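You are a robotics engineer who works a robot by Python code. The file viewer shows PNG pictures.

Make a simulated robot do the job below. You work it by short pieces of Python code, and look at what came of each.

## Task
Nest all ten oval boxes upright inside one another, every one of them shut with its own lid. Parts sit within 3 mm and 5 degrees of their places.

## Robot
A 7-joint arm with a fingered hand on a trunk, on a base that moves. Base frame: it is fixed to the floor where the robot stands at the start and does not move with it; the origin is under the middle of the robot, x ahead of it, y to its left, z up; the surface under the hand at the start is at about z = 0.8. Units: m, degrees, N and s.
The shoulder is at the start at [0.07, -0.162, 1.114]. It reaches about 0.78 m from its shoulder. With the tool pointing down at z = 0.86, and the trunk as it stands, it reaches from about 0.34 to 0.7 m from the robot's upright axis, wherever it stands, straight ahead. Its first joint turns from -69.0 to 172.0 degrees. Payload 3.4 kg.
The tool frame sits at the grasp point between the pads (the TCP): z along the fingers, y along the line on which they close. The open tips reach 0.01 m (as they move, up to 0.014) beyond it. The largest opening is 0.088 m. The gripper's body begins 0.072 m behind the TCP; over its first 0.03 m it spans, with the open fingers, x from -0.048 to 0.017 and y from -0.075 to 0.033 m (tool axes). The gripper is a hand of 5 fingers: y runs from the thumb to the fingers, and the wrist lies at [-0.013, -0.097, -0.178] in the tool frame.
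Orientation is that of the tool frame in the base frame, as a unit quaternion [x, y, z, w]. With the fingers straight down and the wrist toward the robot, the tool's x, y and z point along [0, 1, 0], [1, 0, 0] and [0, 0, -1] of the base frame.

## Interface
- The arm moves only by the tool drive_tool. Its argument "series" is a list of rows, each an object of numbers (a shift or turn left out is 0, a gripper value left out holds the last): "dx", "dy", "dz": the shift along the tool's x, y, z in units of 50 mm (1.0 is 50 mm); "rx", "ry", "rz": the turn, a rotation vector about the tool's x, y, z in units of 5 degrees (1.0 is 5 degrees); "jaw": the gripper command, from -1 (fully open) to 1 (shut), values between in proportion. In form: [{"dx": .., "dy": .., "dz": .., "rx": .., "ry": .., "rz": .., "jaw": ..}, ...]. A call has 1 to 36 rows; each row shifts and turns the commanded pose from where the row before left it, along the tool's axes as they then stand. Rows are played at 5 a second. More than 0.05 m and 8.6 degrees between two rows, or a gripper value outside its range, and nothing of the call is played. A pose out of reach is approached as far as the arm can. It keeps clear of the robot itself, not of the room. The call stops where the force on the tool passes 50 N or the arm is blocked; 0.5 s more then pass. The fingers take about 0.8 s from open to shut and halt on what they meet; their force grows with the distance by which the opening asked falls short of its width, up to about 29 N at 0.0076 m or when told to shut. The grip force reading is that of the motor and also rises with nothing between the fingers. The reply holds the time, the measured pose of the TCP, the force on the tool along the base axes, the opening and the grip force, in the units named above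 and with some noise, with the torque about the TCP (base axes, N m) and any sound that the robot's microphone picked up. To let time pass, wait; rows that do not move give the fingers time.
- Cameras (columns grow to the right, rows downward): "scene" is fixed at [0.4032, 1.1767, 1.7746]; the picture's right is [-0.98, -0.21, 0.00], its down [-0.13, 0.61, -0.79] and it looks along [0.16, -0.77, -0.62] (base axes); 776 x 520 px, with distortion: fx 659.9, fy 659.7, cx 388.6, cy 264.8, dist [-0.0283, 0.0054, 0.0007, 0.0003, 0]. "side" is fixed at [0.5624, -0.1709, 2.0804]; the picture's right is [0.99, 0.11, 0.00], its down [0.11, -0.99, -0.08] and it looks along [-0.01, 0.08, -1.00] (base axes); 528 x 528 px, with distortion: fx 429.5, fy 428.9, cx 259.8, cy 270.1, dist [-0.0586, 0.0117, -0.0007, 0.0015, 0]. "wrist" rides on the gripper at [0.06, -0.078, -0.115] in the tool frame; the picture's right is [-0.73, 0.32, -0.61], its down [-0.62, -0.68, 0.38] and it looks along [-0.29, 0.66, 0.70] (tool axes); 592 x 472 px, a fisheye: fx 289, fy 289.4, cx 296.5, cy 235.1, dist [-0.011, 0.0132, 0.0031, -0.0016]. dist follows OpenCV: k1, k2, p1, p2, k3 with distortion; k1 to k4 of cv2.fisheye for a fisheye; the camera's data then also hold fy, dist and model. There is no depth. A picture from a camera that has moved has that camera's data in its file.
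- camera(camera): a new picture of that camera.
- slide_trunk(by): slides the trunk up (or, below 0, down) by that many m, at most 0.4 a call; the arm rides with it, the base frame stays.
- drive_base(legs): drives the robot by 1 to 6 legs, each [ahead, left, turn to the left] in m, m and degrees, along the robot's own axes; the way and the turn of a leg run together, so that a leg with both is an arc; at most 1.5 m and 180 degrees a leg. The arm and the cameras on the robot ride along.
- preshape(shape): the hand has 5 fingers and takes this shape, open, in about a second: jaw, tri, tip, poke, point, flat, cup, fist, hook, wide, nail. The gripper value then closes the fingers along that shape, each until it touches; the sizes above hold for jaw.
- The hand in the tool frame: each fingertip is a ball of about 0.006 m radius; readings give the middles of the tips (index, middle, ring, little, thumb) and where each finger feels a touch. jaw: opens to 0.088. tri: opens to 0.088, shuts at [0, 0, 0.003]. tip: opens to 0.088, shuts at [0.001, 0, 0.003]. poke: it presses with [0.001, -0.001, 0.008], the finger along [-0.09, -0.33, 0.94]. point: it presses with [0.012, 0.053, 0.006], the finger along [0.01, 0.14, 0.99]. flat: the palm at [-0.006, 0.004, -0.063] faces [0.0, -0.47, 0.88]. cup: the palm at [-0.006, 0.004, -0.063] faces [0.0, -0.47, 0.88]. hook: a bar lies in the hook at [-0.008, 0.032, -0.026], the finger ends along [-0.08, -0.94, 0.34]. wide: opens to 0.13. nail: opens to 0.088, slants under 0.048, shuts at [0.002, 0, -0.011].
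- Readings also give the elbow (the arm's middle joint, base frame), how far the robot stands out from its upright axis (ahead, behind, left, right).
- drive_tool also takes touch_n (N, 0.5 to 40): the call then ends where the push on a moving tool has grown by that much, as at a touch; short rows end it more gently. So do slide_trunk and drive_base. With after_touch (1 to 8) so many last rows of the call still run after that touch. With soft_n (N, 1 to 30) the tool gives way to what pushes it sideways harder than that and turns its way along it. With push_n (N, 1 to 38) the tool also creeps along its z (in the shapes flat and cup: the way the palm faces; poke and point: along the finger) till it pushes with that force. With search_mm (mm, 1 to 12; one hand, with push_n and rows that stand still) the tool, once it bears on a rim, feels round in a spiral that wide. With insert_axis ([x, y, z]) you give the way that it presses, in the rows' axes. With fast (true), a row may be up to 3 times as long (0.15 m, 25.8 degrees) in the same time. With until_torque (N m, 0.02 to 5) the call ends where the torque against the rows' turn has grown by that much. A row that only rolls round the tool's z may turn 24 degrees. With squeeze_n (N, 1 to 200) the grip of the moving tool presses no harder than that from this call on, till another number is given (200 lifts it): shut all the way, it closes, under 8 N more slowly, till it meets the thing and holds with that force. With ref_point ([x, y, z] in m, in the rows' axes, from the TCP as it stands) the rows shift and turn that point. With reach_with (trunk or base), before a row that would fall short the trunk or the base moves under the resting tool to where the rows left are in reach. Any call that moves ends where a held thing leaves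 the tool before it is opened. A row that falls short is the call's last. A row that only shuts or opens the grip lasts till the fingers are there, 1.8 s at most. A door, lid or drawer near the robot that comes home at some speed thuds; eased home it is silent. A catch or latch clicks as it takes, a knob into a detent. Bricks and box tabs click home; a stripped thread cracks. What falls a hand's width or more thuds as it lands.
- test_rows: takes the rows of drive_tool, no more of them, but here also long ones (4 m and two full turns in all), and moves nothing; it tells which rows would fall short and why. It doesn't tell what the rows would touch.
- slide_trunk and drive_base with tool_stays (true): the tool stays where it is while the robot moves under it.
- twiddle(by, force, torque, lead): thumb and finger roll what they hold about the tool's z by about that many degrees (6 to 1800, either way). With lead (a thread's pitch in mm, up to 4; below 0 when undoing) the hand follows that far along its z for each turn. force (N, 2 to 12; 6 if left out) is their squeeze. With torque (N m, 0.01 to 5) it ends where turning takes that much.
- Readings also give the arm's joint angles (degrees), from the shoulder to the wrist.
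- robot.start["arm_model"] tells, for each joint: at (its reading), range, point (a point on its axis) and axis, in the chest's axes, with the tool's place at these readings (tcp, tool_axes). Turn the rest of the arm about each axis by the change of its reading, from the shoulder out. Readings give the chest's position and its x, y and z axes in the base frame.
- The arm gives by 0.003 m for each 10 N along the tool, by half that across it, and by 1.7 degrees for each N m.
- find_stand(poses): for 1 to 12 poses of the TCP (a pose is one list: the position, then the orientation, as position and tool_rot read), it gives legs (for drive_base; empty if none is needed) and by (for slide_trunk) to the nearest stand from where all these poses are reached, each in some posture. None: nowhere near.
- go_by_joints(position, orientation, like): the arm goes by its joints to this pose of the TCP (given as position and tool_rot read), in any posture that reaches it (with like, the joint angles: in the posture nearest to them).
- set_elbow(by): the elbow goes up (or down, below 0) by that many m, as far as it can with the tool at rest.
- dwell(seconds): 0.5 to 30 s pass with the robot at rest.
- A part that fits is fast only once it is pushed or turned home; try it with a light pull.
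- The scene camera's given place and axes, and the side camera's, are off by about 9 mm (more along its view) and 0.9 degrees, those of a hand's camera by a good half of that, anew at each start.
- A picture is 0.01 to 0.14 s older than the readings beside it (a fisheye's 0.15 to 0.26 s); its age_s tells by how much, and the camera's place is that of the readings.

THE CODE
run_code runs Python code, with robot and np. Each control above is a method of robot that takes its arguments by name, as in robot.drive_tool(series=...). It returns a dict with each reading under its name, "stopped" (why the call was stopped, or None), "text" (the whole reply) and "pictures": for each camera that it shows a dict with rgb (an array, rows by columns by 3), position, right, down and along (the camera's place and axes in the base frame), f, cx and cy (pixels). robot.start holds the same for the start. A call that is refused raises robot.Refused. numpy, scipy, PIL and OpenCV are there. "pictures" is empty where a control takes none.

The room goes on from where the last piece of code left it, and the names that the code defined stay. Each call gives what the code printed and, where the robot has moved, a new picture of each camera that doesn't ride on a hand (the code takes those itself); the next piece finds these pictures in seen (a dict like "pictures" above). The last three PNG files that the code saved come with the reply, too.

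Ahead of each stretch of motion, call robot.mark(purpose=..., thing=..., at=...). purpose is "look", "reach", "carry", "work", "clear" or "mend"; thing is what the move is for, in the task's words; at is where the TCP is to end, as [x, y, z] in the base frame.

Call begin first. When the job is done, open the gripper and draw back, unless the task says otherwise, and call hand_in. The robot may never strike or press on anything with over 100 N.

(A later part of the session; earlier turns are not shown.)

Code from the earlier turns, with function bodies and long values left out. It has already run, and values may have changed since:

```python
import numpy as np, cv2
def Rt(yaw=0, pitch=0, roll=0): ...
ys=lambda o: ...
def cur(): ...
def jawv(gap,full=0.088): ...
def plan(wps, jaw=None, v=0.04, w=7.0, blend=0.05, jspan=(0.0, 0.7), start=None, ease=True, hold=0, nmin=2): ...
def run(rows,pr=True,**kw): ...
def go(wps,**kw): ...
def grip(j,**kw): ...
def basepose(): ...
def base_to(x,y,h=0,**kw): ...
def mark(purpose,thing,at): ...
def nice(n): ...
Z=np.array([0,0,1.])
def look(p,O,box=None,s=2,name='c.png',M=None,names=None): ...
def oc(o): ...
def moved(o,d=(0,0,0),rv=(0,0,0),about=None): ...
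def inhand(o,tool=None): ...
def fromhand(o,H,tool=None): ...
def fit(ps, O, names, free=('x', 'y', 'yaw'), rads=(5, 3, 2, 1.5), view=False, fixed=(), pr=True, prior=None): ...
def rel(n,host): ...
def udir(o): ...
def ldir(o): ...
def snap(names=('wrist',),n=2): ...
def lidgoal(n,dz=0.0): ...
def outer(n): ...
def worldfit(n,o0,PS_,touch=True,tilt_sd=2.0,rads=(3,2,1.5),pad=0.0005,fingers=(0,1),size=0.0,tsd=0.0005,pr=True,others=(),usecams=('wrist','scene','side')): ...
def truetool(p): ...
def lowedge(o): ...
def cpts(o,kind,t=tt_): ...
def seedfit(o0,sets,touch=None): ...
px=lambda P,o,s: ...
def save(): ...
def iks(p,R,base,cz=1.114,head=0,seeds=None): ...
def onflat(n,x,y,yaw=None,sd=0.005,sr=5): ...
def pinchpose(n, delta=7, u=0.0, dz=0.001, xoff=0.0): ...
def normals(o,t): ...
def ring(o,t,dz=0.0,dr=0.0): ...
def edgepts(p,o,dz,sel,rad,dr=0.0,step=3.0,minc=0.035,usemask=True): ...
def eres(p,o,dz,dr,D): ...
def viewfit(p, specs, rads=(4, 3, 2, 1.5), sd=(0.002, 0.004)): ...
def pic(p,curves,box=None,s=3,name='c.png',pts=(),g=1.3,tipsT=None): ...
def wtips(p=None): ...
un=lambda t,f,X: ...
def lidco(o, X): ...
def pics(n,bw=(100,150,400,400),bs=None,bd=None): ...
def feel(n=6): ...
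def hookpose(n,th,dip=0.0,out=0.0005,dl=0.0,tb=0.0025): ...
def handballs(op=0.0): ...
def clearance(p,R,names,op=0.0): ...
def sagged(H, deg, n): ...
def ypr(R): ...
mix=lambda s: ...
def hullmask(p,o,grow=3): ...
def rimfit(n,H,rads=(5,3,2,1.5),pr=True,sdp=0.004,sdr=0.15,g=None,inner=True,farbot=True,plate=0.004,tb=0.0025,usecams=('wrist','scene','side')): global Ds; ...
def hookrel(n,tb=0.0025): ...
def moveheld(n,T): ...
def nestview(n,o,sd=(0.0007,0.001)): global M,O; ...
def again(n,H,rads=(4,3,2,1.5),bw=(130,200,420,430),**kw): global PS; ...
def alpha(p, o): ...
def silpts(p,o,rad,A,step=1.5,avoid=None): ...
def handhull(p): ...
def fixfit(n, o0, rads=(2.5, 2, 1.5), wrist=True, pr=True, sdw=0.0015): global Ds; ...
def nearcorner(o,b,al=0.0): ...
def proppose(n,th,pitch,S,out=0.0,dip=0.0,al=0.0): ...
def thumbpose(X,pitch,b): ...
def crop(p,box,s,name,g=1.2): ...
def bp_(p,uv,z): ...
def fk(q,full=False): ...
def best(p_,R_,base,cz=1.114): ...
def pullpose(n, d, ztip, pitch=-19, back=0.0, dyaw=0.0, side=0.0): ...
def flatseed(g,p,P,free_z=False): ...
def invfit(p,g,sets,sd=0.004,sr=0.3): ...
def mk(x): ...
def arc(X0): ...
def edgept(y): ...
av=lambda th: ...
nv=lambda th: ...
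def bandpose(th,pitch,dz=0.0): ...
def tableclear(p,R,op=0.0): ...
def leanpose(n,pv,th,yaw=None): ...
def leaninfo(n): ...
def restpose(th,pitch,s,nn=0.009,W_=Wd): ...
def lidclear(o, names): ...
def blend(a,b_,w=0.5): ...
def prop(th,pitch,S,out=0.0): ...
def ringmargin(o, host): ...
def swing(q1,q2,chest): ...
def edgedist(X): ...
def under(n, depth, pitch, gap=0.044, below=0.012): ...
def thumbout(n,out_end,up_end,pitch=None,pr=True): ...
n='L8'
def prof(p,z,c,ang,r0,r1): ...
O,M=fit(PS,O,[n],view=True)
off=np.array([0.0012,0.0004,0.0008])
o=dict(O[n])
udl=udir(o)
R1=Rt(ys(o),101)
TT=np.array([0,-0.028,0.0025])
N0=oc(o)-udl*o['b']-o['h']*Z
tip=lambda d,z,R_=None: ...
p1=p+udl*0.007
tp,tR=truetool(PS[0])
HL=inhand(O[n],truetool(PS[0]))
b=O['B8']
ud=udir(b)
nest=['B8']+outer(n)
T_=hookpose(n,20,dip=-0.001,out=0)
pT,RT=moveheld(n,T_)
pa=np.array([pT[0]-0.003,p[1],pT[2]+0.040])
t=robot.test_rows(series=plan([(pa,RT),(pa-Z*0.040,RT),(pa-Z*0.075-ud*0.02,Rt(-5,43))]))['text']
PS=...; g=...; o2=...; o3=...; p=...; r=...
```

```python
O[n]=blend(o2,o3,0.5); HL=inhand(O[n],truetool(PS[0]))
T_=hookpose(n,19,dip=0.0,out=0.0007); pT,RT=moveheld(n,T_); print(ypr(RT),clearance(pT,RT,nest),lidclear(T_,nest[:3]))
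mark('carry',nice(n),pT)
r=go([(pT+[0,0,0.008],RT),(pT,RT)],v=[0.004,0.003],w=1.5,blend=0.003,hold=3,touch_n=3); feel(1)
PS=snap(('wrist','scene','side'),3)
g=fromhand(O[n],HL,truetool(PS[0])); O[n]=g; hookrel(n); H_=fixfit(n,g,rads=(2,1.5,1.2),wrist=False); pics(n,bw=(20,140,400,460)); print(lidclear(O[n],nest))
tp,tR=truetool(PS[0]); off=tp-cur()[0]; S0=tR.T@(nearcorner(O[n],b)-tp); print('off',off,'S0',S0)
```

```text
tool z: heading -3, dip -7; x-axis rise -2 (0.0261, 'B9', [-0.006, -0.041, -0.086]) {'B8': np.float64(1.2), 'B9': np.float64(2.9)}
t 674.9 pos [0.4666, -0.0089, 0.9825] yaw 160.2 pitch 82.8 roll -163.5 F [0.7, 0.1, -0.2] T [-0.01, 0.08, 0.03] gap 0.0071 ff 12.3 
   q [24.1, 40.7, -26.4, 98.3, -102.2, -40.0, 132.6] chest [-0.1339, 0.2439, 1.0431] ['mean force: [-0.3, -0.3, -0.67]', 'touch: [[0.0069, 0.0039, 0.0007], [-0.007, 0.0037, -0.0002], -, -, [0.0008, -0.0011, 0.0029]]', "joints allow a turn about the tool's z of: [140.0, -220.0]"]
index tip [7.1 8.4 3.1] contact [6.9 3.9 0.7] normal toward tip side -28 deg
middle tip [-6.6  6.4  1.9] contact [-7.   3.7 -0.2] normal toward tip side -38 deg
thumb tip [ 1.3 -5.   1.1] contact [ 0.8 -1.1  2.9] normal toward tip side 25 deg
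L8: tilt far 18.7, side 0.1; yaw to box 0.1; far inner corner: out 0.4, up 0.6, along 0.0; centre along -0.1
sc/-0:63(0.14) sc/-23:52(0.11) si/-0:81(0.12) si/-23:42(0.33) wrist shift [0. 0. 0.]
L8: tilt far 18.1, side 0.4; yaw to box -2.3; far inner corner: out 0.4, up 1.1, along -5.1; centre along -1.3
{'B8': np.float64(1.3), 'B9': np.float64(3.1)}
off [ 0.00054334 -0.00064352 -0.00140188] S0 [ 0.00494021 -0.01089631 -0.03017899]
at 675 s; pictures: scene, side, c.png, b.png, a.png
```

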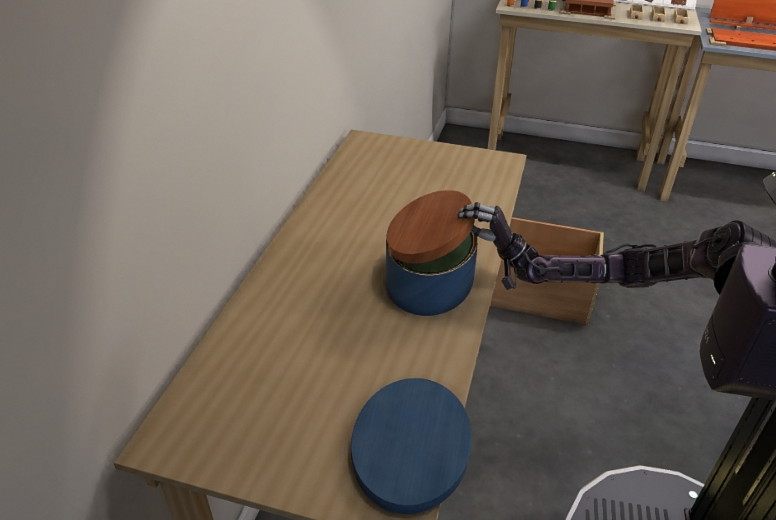

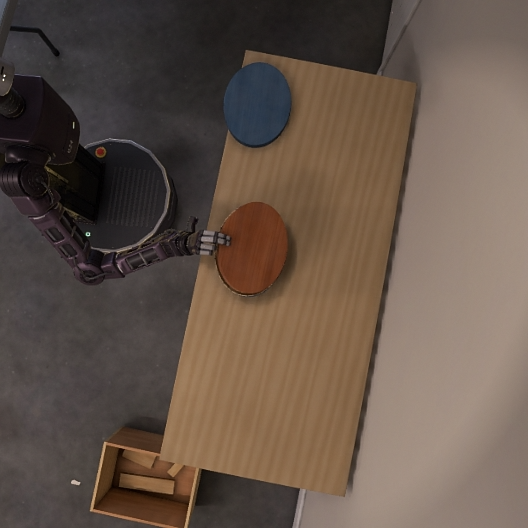

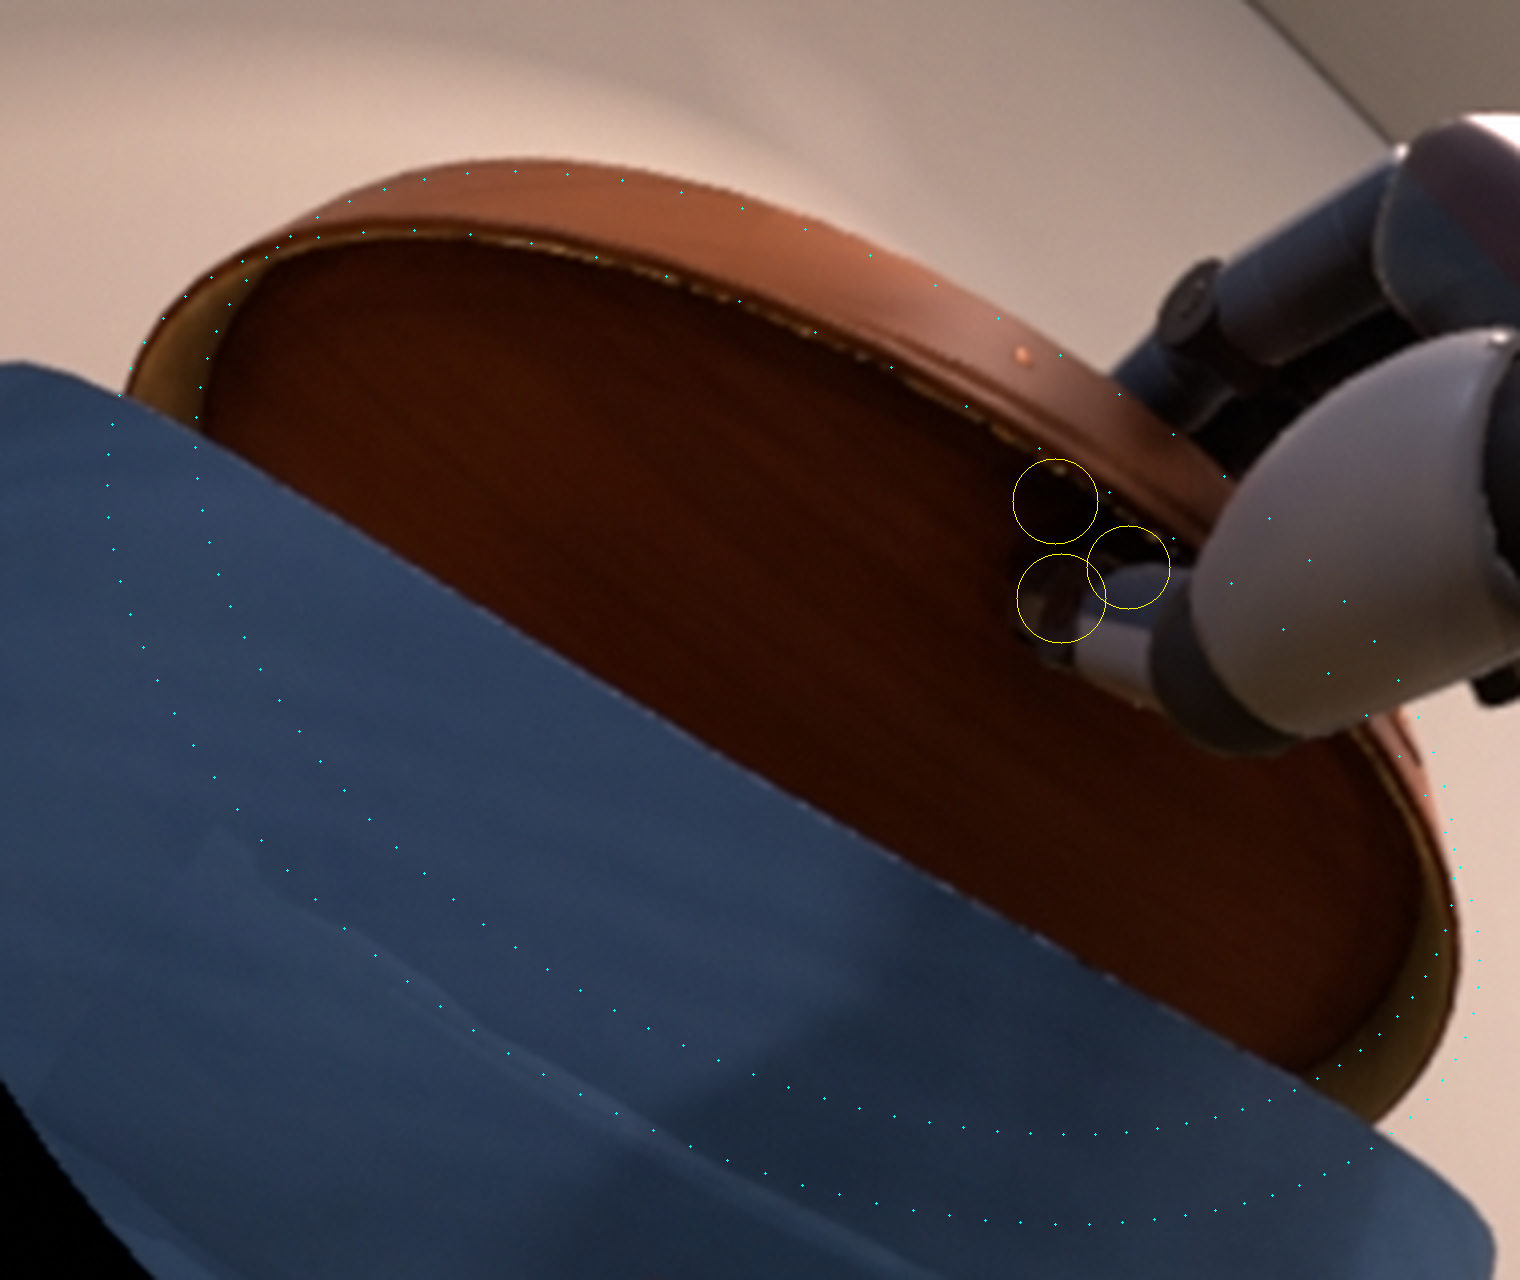

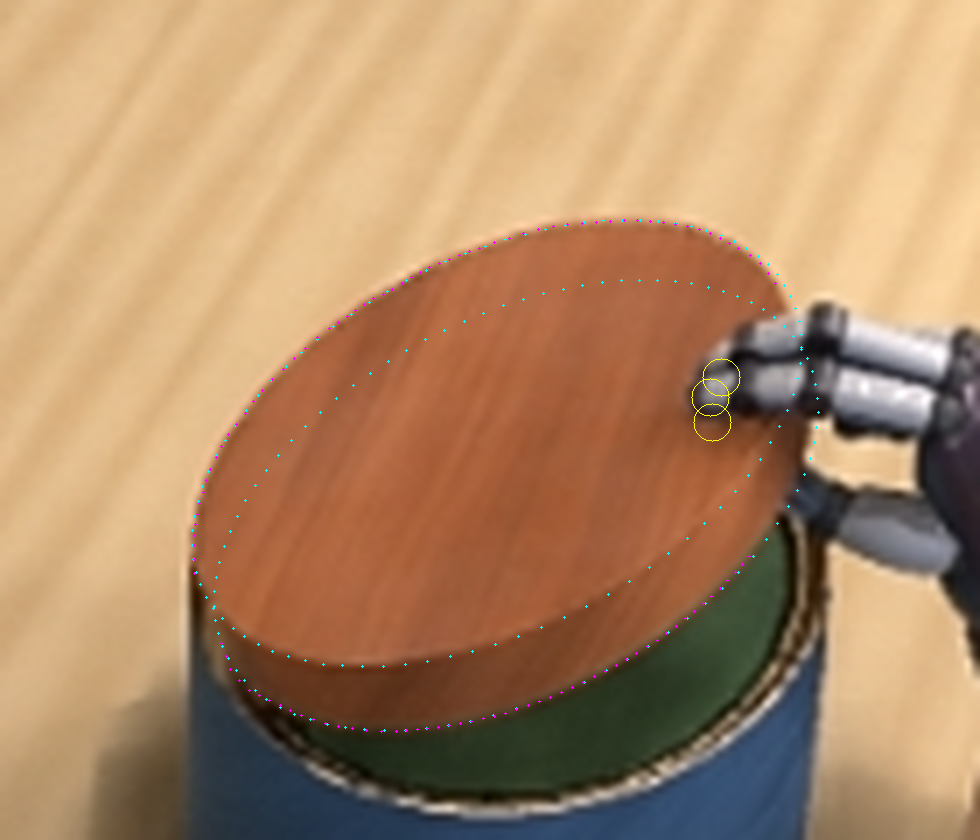

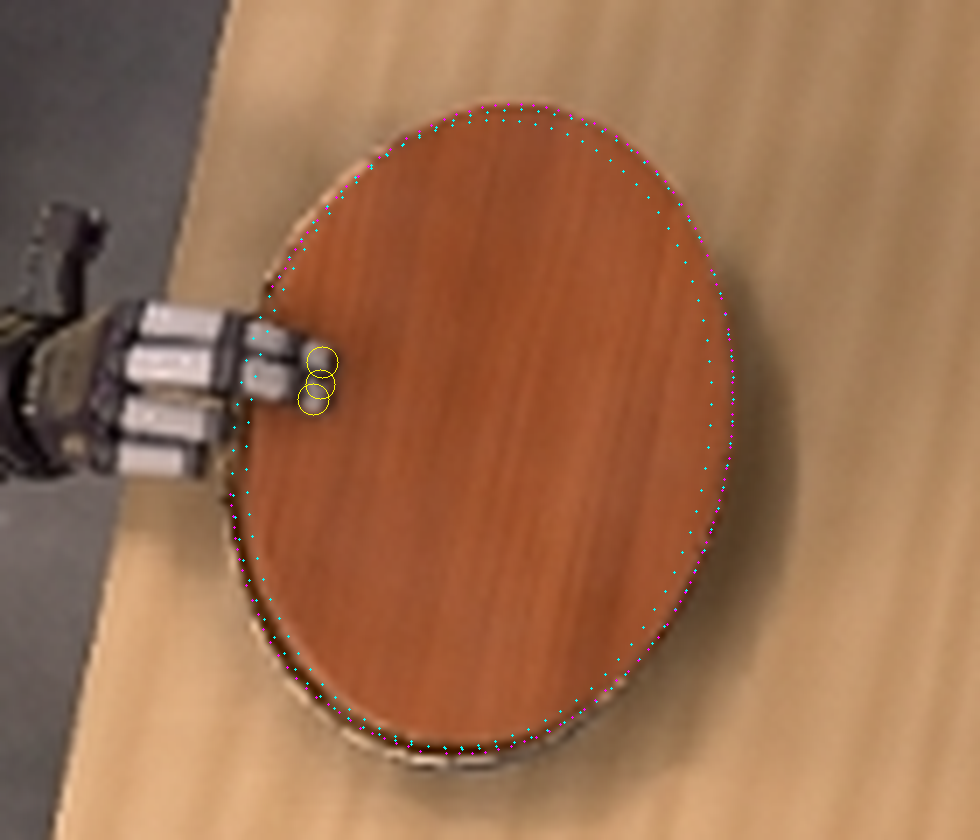

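```python
O[n]=g; S0=tR.T@(nearcorner(O[n],b)-tp); al=0.5*(nearcorner(O[n],b)-oc(b))@ldir(b)-S0[0]; print(S0,al)
al=float(np.clip(al,-0.002,0.002))
WP=[prop(17.5,74,(0,-0.0245,-0.027),0.0005),prop(13.5,58,(0,-0.0255,-0.022),0.0005),prop(9.3,45,(0,-0.0245,-0.0150),0.0005)]
for w_ in WP: print(np.round(w_[0],4),clearance(w_[0]+off,w_[1],nest,0.019))
t=robot.test_rows(series=plan(WP))['text']; print(t[:100])
if t.startswith('every row is in reach'):
    mark('carry',nice(n),WP[-1][0])
    p,R=cur()
    r=go([(p+ud*0.0003-Z*0.0015,R)],v=0.003,touch_n=4)
    r=grip(1,squeeze_n=3)
    r=go(WP[:1],jaw=jawv(0.035),jspan=(0,1),nmin=7,v=0.004,w=2.5)
    r=go(WP[1:],v=0.005,w=3,blend=0.006,hold=3)
    PS=snap(('wrist','scene','side'),3)
    H_=fixfit(n,hookpose(n,9.5),wrist=False); o3=dict(O[n])
    H_=fixfit(n,o3,wrist=True)
    pics(n,bw=(60,110,440,440))
```

```text
[ 0.00204331 -0.00960063 -0.02958925] -0.0021697743096337767
[ 0.4699 -0.0099  0.9811] (0.0348, 'B9', [0.0, -0.032, -0.034])
[ 0.4658 -0.0096  0.9624] (0.0239, 'B9', [0.0, -0.028, -0.014])
[ 0.4589 -0.009   0.9456] (0.0097, 'B9', [0.0, -0.026, -0.006])
every row is in reach
fingertips at the last pose, as now bent (base frame): [[0.468, -0.003, 0.949]
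t 675.5 pos [0.4675, -0.0097, 0.9807] yaw 160.2 pitch 82.8 roll -163.5 F [0.6, 0.7, 0.5] T [0.01, 0.04, -0.02] gap 0.0071 ff 12.2 
   q [24.1, 40.7, -26.5, 98.0, -102.4, -40.1, 132.9] chest [-0.1338, 0.2439, 1.0431] ['touch: [[0.0075, 0.0038, 0.0009], [-0.0064, 0.0043, 0.0003], -, -, [0.0015, -0.0015, 0.0028]]', "joints allow a turn about the tool's z of: [150.0, -220.0]"]
t 676.2 pos [0.4674, -0.0096, 0.9808] yaw 160.2 pitch 82.8 roll -163.5 F [0.1, 0.0, -1.9] T [-0.01, 0.02, 0.01] gap 0.0065 ff 4.1 
   q [24.2, 40.7, -26.5, 98.1, -102.4, -40.1, 132.9] chest [-0.1338, 0.2439, 1.0431] ['mean force: [0.18, -0.04, -1.0]', 'touch: [[0.0074, 0.0028, 0.0014], [-0.0069, 0.0026, -0.0001], -, -, [0.001, -0.003, 0.0043]]', "joints allow a turn about the tool's z of: [150.0, -220.0]"]
t 679.0 pos [0.468, -0.0102, 0.9815] yaw -3.8 pitch 74.0 roll -1.0 F [1.0, -0.4, -1.1] T [0.0, 0.0, 0.03] gap 0.0371 ff 0.0 
   q [27.5, 48.1, -27.1, 113.5, -41.5, -39.4, 83.8] chest [-0.134, 0.2439, 1.0431] ['touch: [-, -, -, -, [0.0, -0.0265, -0.0214]]', "joints allow a turn about the tool's z of: [100.0, -70.0]"]
t 682.8 pos [0.4615, -0.0091, 0.9459] yaw -4.8 pitch 44.9 roll 0.4 F [-0.5, -0.4, -0.7] T [0.01, -0.03, -0.03] gap 0.0357 ff 0.1 
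   q [43.3, 57.6, -38.6, 118.3, 6.3, -57.5, 62.0] chest [-0.134, 0.2438, 1.0431] ['mean force: [-0.67, 0.08, -0.26]', 'touch: [-, -, -, -, [-0.0007, -0.0237, -0.0127]]', "joints allow a turn about the tool's z of: [30.0, -40.0]"]
sc/-0:49(0.10) sc/-23:58(0.12) si/-0:84(0.16) si/-23:32(0.20) wrist shift [0. 0. 0.]
L8: tilt far 13.7, side -1.6; yaw to box -0.0; far inner corner: out -0.1, up -14.2, along -0.8; centre along -1.1
sc/-0:49(0.11) sc/-23:58(0.12) si/-0:84(0.16) si/-23:32(0.19) wr/0:49(0.10) wr/-23:75(0.06) wrist shift [-4.3 -1.8  1. ]
L8: tilt far 13.6, side -1.7; yaw to box 0.0; far inner corner: out -0.1, up -14.2, along -0.7; centre along -1.1
at 683 s; pictures: scene, side, c.png, b.png, a.png
```

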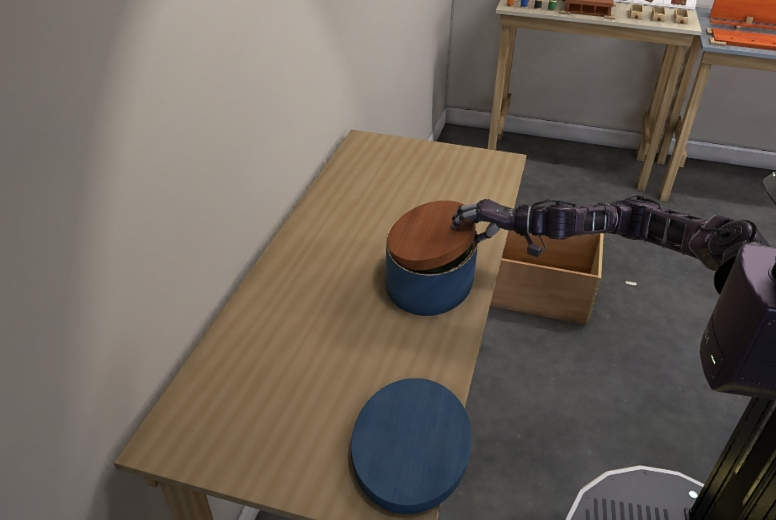

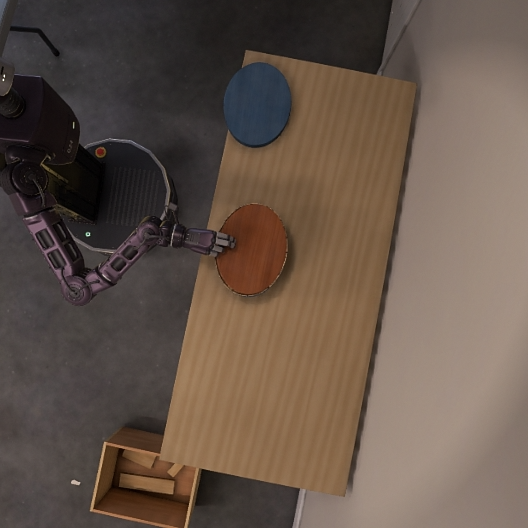

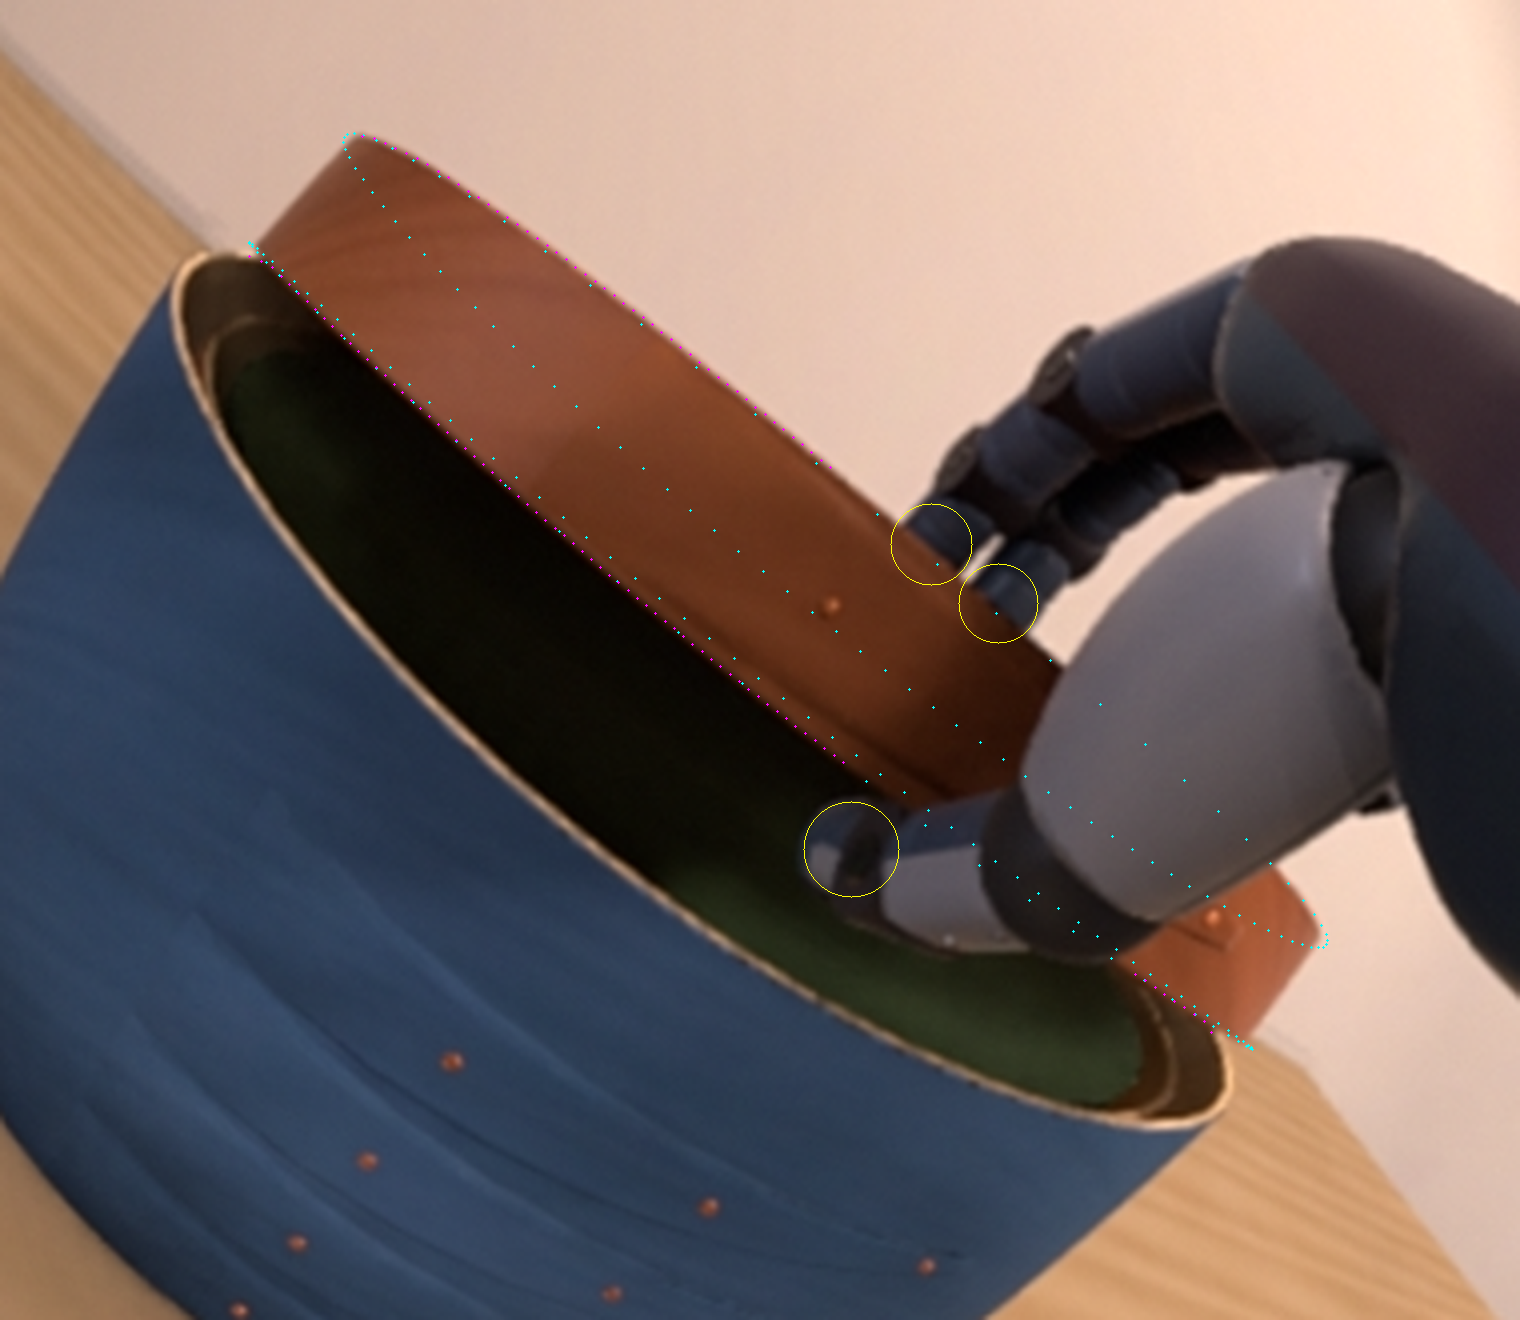

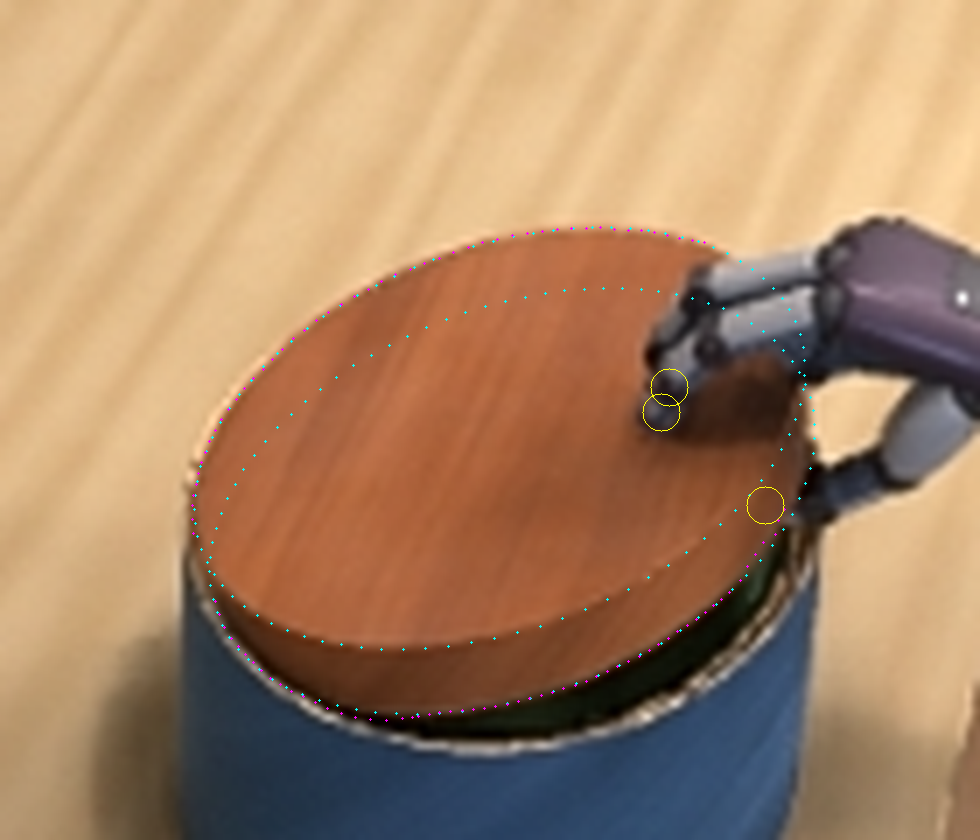

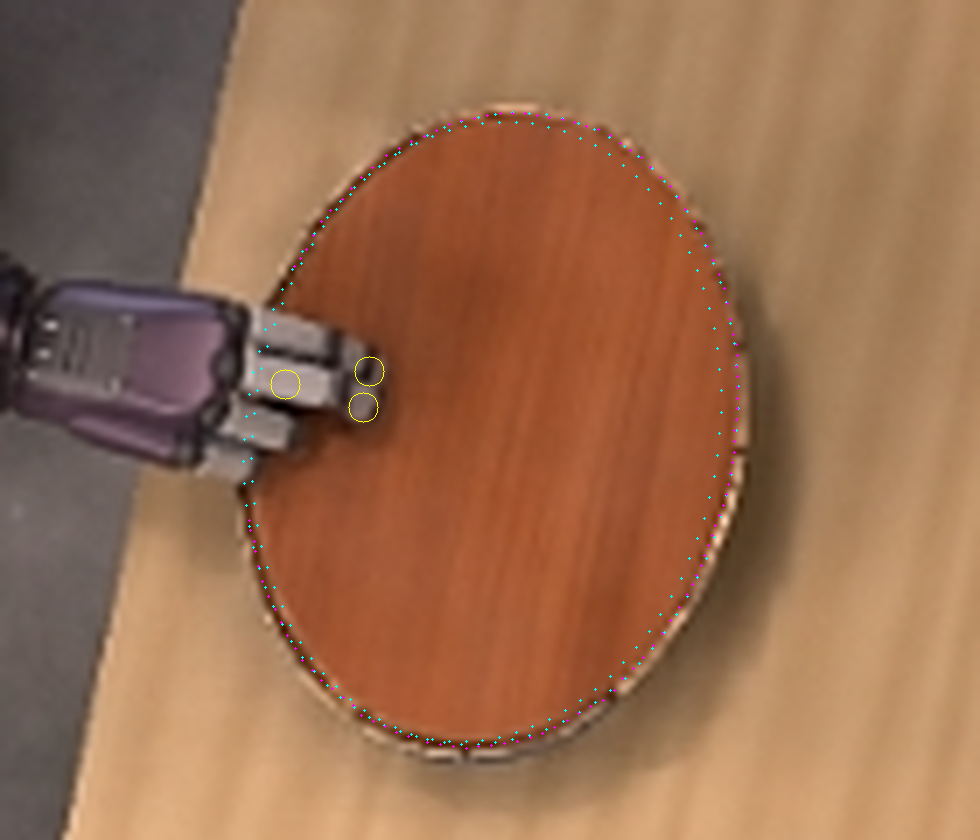

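```python
W=thumbout(n,0.017,0.027,41)
mark('clear',nice(n),W[-1][0])
r=go(W,v=0.003,blend=0.003,hold=3)
PS=snap(('wrist','scene','side'),4)
o,_,Ms=worldfit(n,dict(lidgoal(n),z=O['B8']['z']+0.0035),PS,touch=False,tilt_sd=3,others=['B9'],rads=(3,2,1.5,1.5)); O[n]=o; rel(n,'B8'); rel(n,'B9')
look(PS[0],O,(90,130,440,440),4,'c.png',Ms,names=[n,'B9']); crop(PS[1],(378,198,485,285),10,'b.png',1.5); crop(PS[2],(205,195,297,305),10,'d.png',1.6)
```

```text
tip out -0.0107 up 0.0187 [(0.0074, 'B9'), (0.0091, 'B9'), (0.0149, 'B9')]
t 685.7 pos [0.4356, -0.006, 0.9528] yaw -4.7 pitch 40.8 roll 0.1 F [0.2, -0.3, 0.3] T [0.05, 0.04, -0.03] gap 0.0357 ff 0.0 
   q [44.8, 60.7, -38.0, 123.9, 13.5, -63.7, 60.5] chest [-0.134, 0.2438, 1.0431] ['mean force: [0.04, 0.06, -0.09]', "joints allow a turn about the tool's z of: [20.0, -250.0]"]
wr/top:48(0.17) sc/top:71(0.22) si/top:86(0.41) touch  H [ 3.6 39.2 88.4] sd [0.1 0.2 0.1 1.4 1.9 6.4 0.  0.  0. ]
L8 x 0.5239 y -0.0086 z 0.9114 yaw 83.0  len 247.6 wid 190.1 h 23.4 tilt -0.7 -0.3
L8 in B8: along long 4.2 mm, toward far side -1.9 mm, dz 4.2, yaw -2.4, tilt -0.7 -0.3
L8 in B9: along long 4.2 mm, toward far side -3.5 mm, dz -2.2, yaw -3.0, tilt -0.7 -0.3
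at 686 s; pictures: scene, side, c.png, b.png, d.png
```

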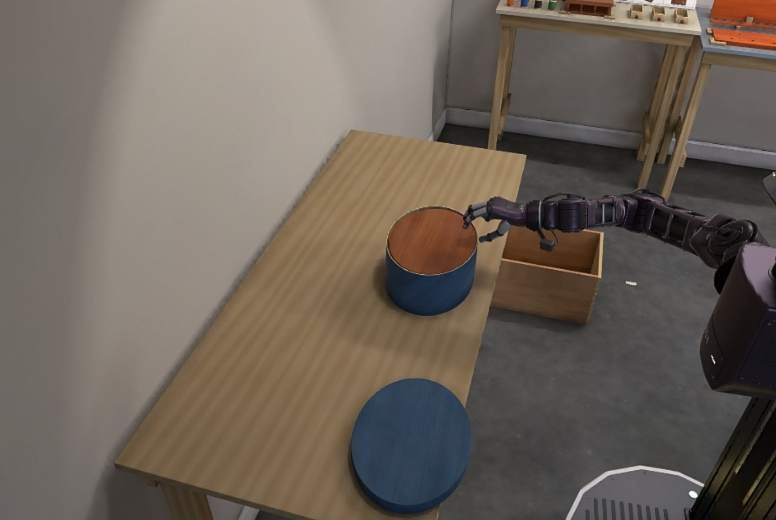

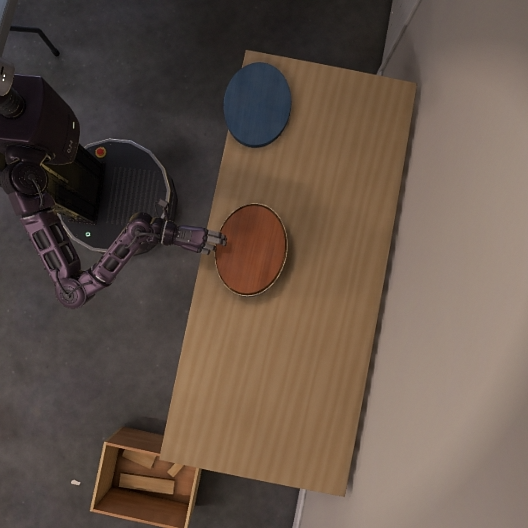

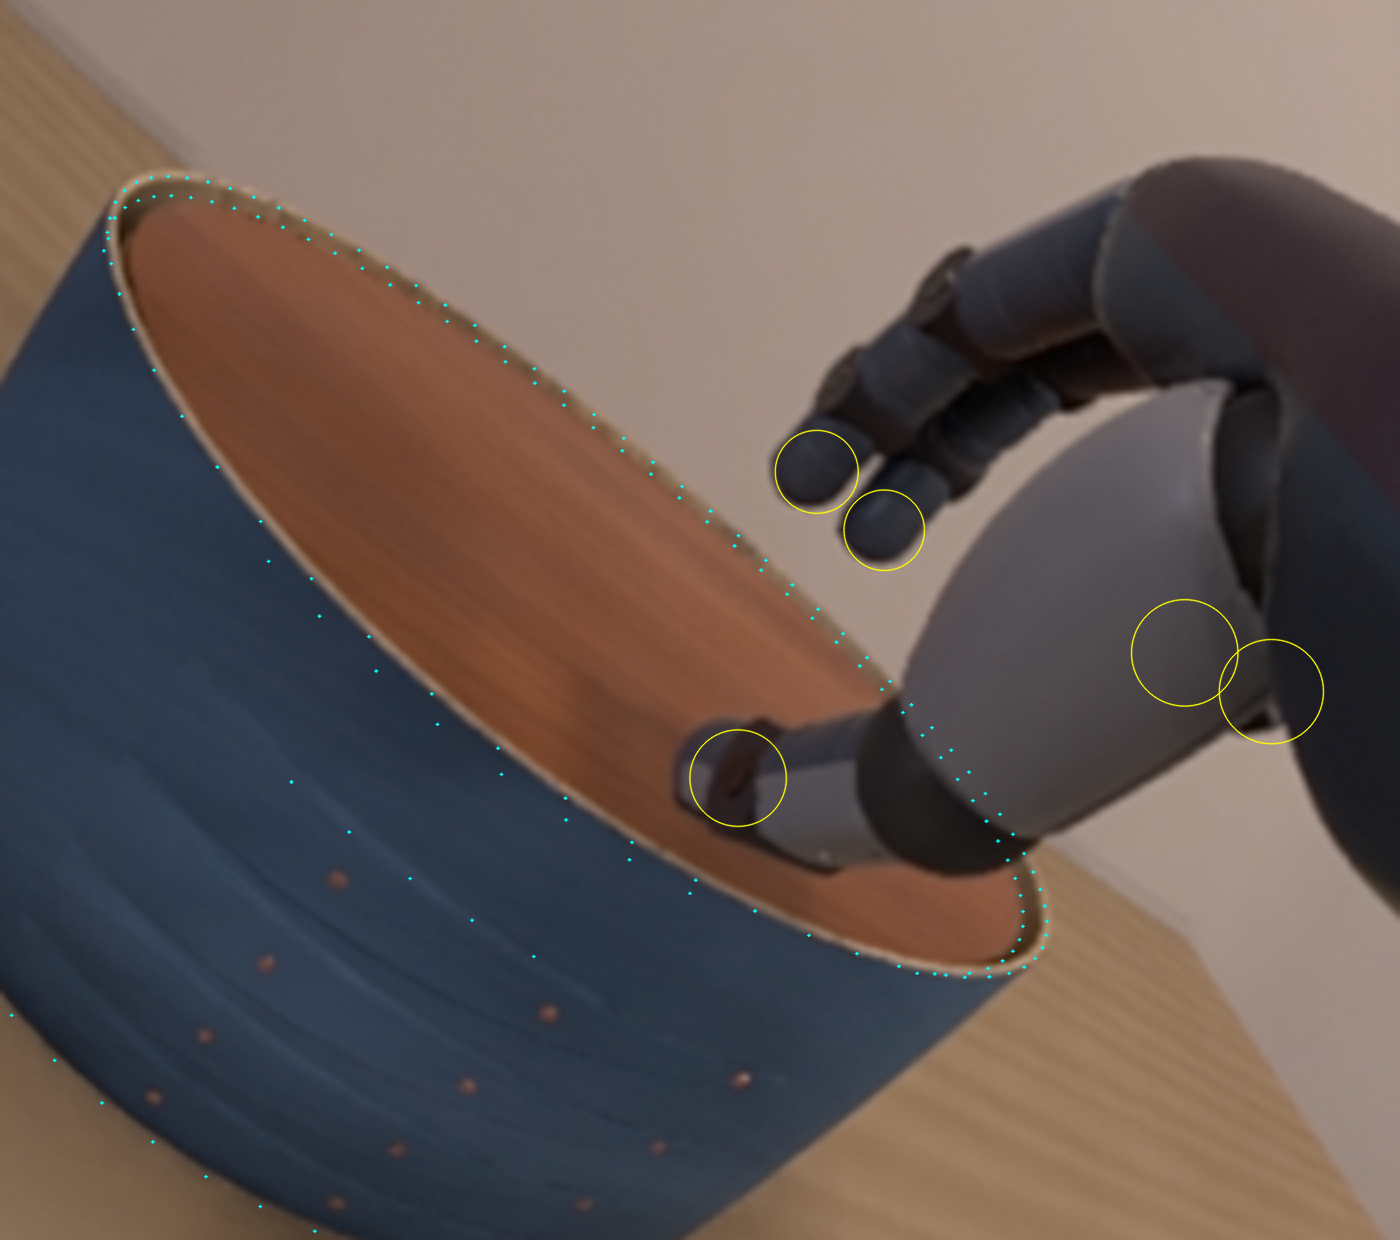

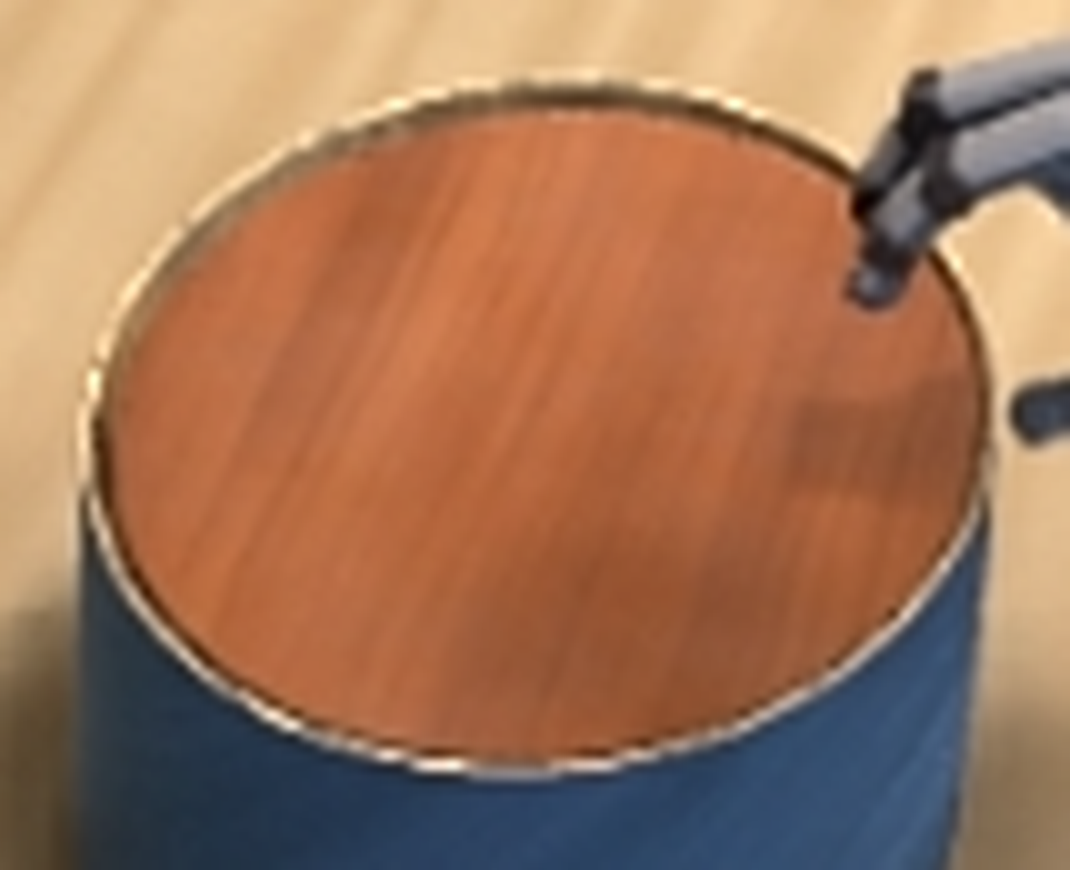

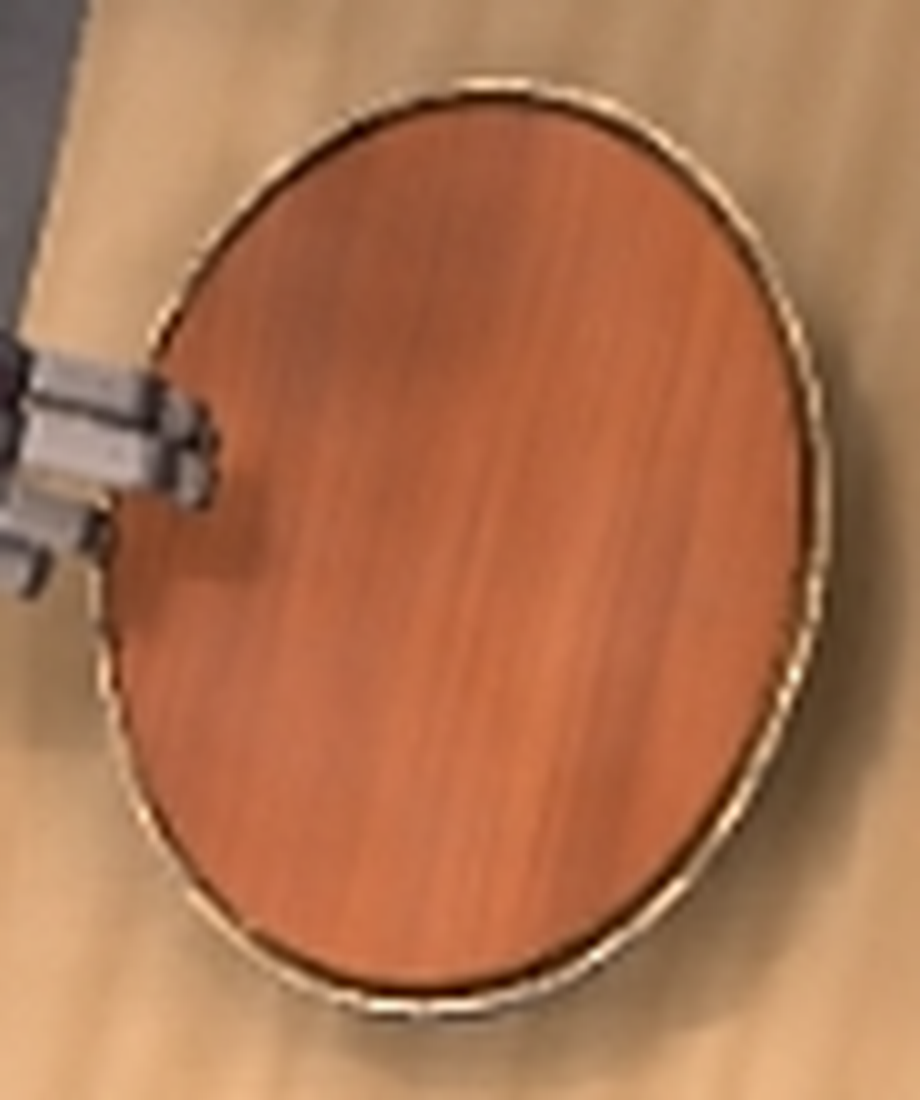

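```python
O['L8']=dict(lidgoal('L8')); save()
n='L9'; o=O[n]; print(o)
pre=under(n,-0.030,100,below=0.004); print(pre[0])
bp,_=basepose(); B_=np.array([-0.10,0.69]); sh=np.r_[B_-bp,0]
p,R=cur()
W=[(p+np.array([-0.045,0.003,-0.002]),Rt(-4,52)),(pre[0]-sh,pre[1])]
rows=plan(W,jaw=jawv(0.044),v=0.03,w=7,blend=0.04)
t=robot.test_rows(series=rows)['text']; print(len(rows),t[:300], pre[0]-sh)
if t.startswith('every row is in reach'):
    mark('reach',nice(n),pre[0])
    r=run(rows)
    r=base_to(*B_)
    PS=snap(('wrist','scene','side'),3)
    onflat(n,o['x'],o['y'])
    O,M=fit(PS,O,[n],view=True); off=truetool(PS[0])[0]-cur()[0]; print('off',off)
    o=O[n]; X=wtips(); print('thumb: inside near edge',(X[4]-oc(o))@udir(o)+o['b'],'along',(X[4]-oc(o))@ldir(o),'below band',o['z']-o['h']-X[4][2], 'overhang',edgedist(oc(o)-udir(o)*o['b']))
    look(PS[0],O,None,2,'c.png',M,names=[n])
```

```text
{'kind': 'L', 'x': np.float64(0.4906008692064322), 'y': np.float64(0.45318749373149597), 'z': np.float64(0.8245436101036397), 'yaw': np.float64(1.5692209905830803), 'a': np.float64(0.1350771950341523), 'b': np.float64(0.10401708825983441), 'h': 0.025, 'tx': 0.0, 'ty': 0.0}
[0.34842009 0.45341148 0.8245669 ]
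10 every row is in reach
fingertips at the last pose, as now bent (base frame): [[0.313, 0.014, 0.847], [0.313, 0.0, 0.847], [0.27, -0.014, 0.81], [0.264, -0.024, 0.808], [0.32, 0.007, 0.8]] [0.31442009 0.00721148 0.8245669 ]
t 688.1 pos [0.313, 0.0059, 0.8245] yaw 177.7 pitch 80.0 roll -177.7 F [-0.1, -0.8, 0.5] T [0.02, 0.02, 0.02] gap 0.0433 ff 0.0 
   q [-2.2, 44.7, -37.0, 98.0, -122.0, -73.9, 146.9] chest [-0.1341, 0.2423, 1.0432] ["joints allow a turn about the tool's z of: [60.0, -170.0]"]
t 690.7 pos [0.3483, 0.4562, 0.8233] yaw 177.3 pitch 79.9 roll -177.5 F [0.7, 0.6, 0.9] T [-0.01, -0.02, 0.0] gap 0.0433 ff 0.1 
   q [-2.2, 44.8, -36.9, 98.1, -121.7, -73.9, 146.9] chest [-0.1006, 0.6956, 1.0429] 
wr/L9/top:60(0.44) wr/L9/bot:56(0.12) sc/L9/top:113(0.09) sc/L9/bot:36(0.16) si/L9/top:45(0.08)
L9 x 0.4907 y 0.4532 z 0.8245 yaw 90.2  len 270.2 wid 208.0 h 25.0 tilt 0.0 0.0
view [array([ 0.5,  2.4,  3. ,  0.6,  0.4, -3.9])]
off [ 0.00250816 -0.00252854  0.00219471]
thumb: inside near edge -0.029404800139978038 along 0.0006929800764122408 below band 0.001337917816106149 overhang -0.030406012973813065
at 691 s; pictures: scene, side, c.png
```

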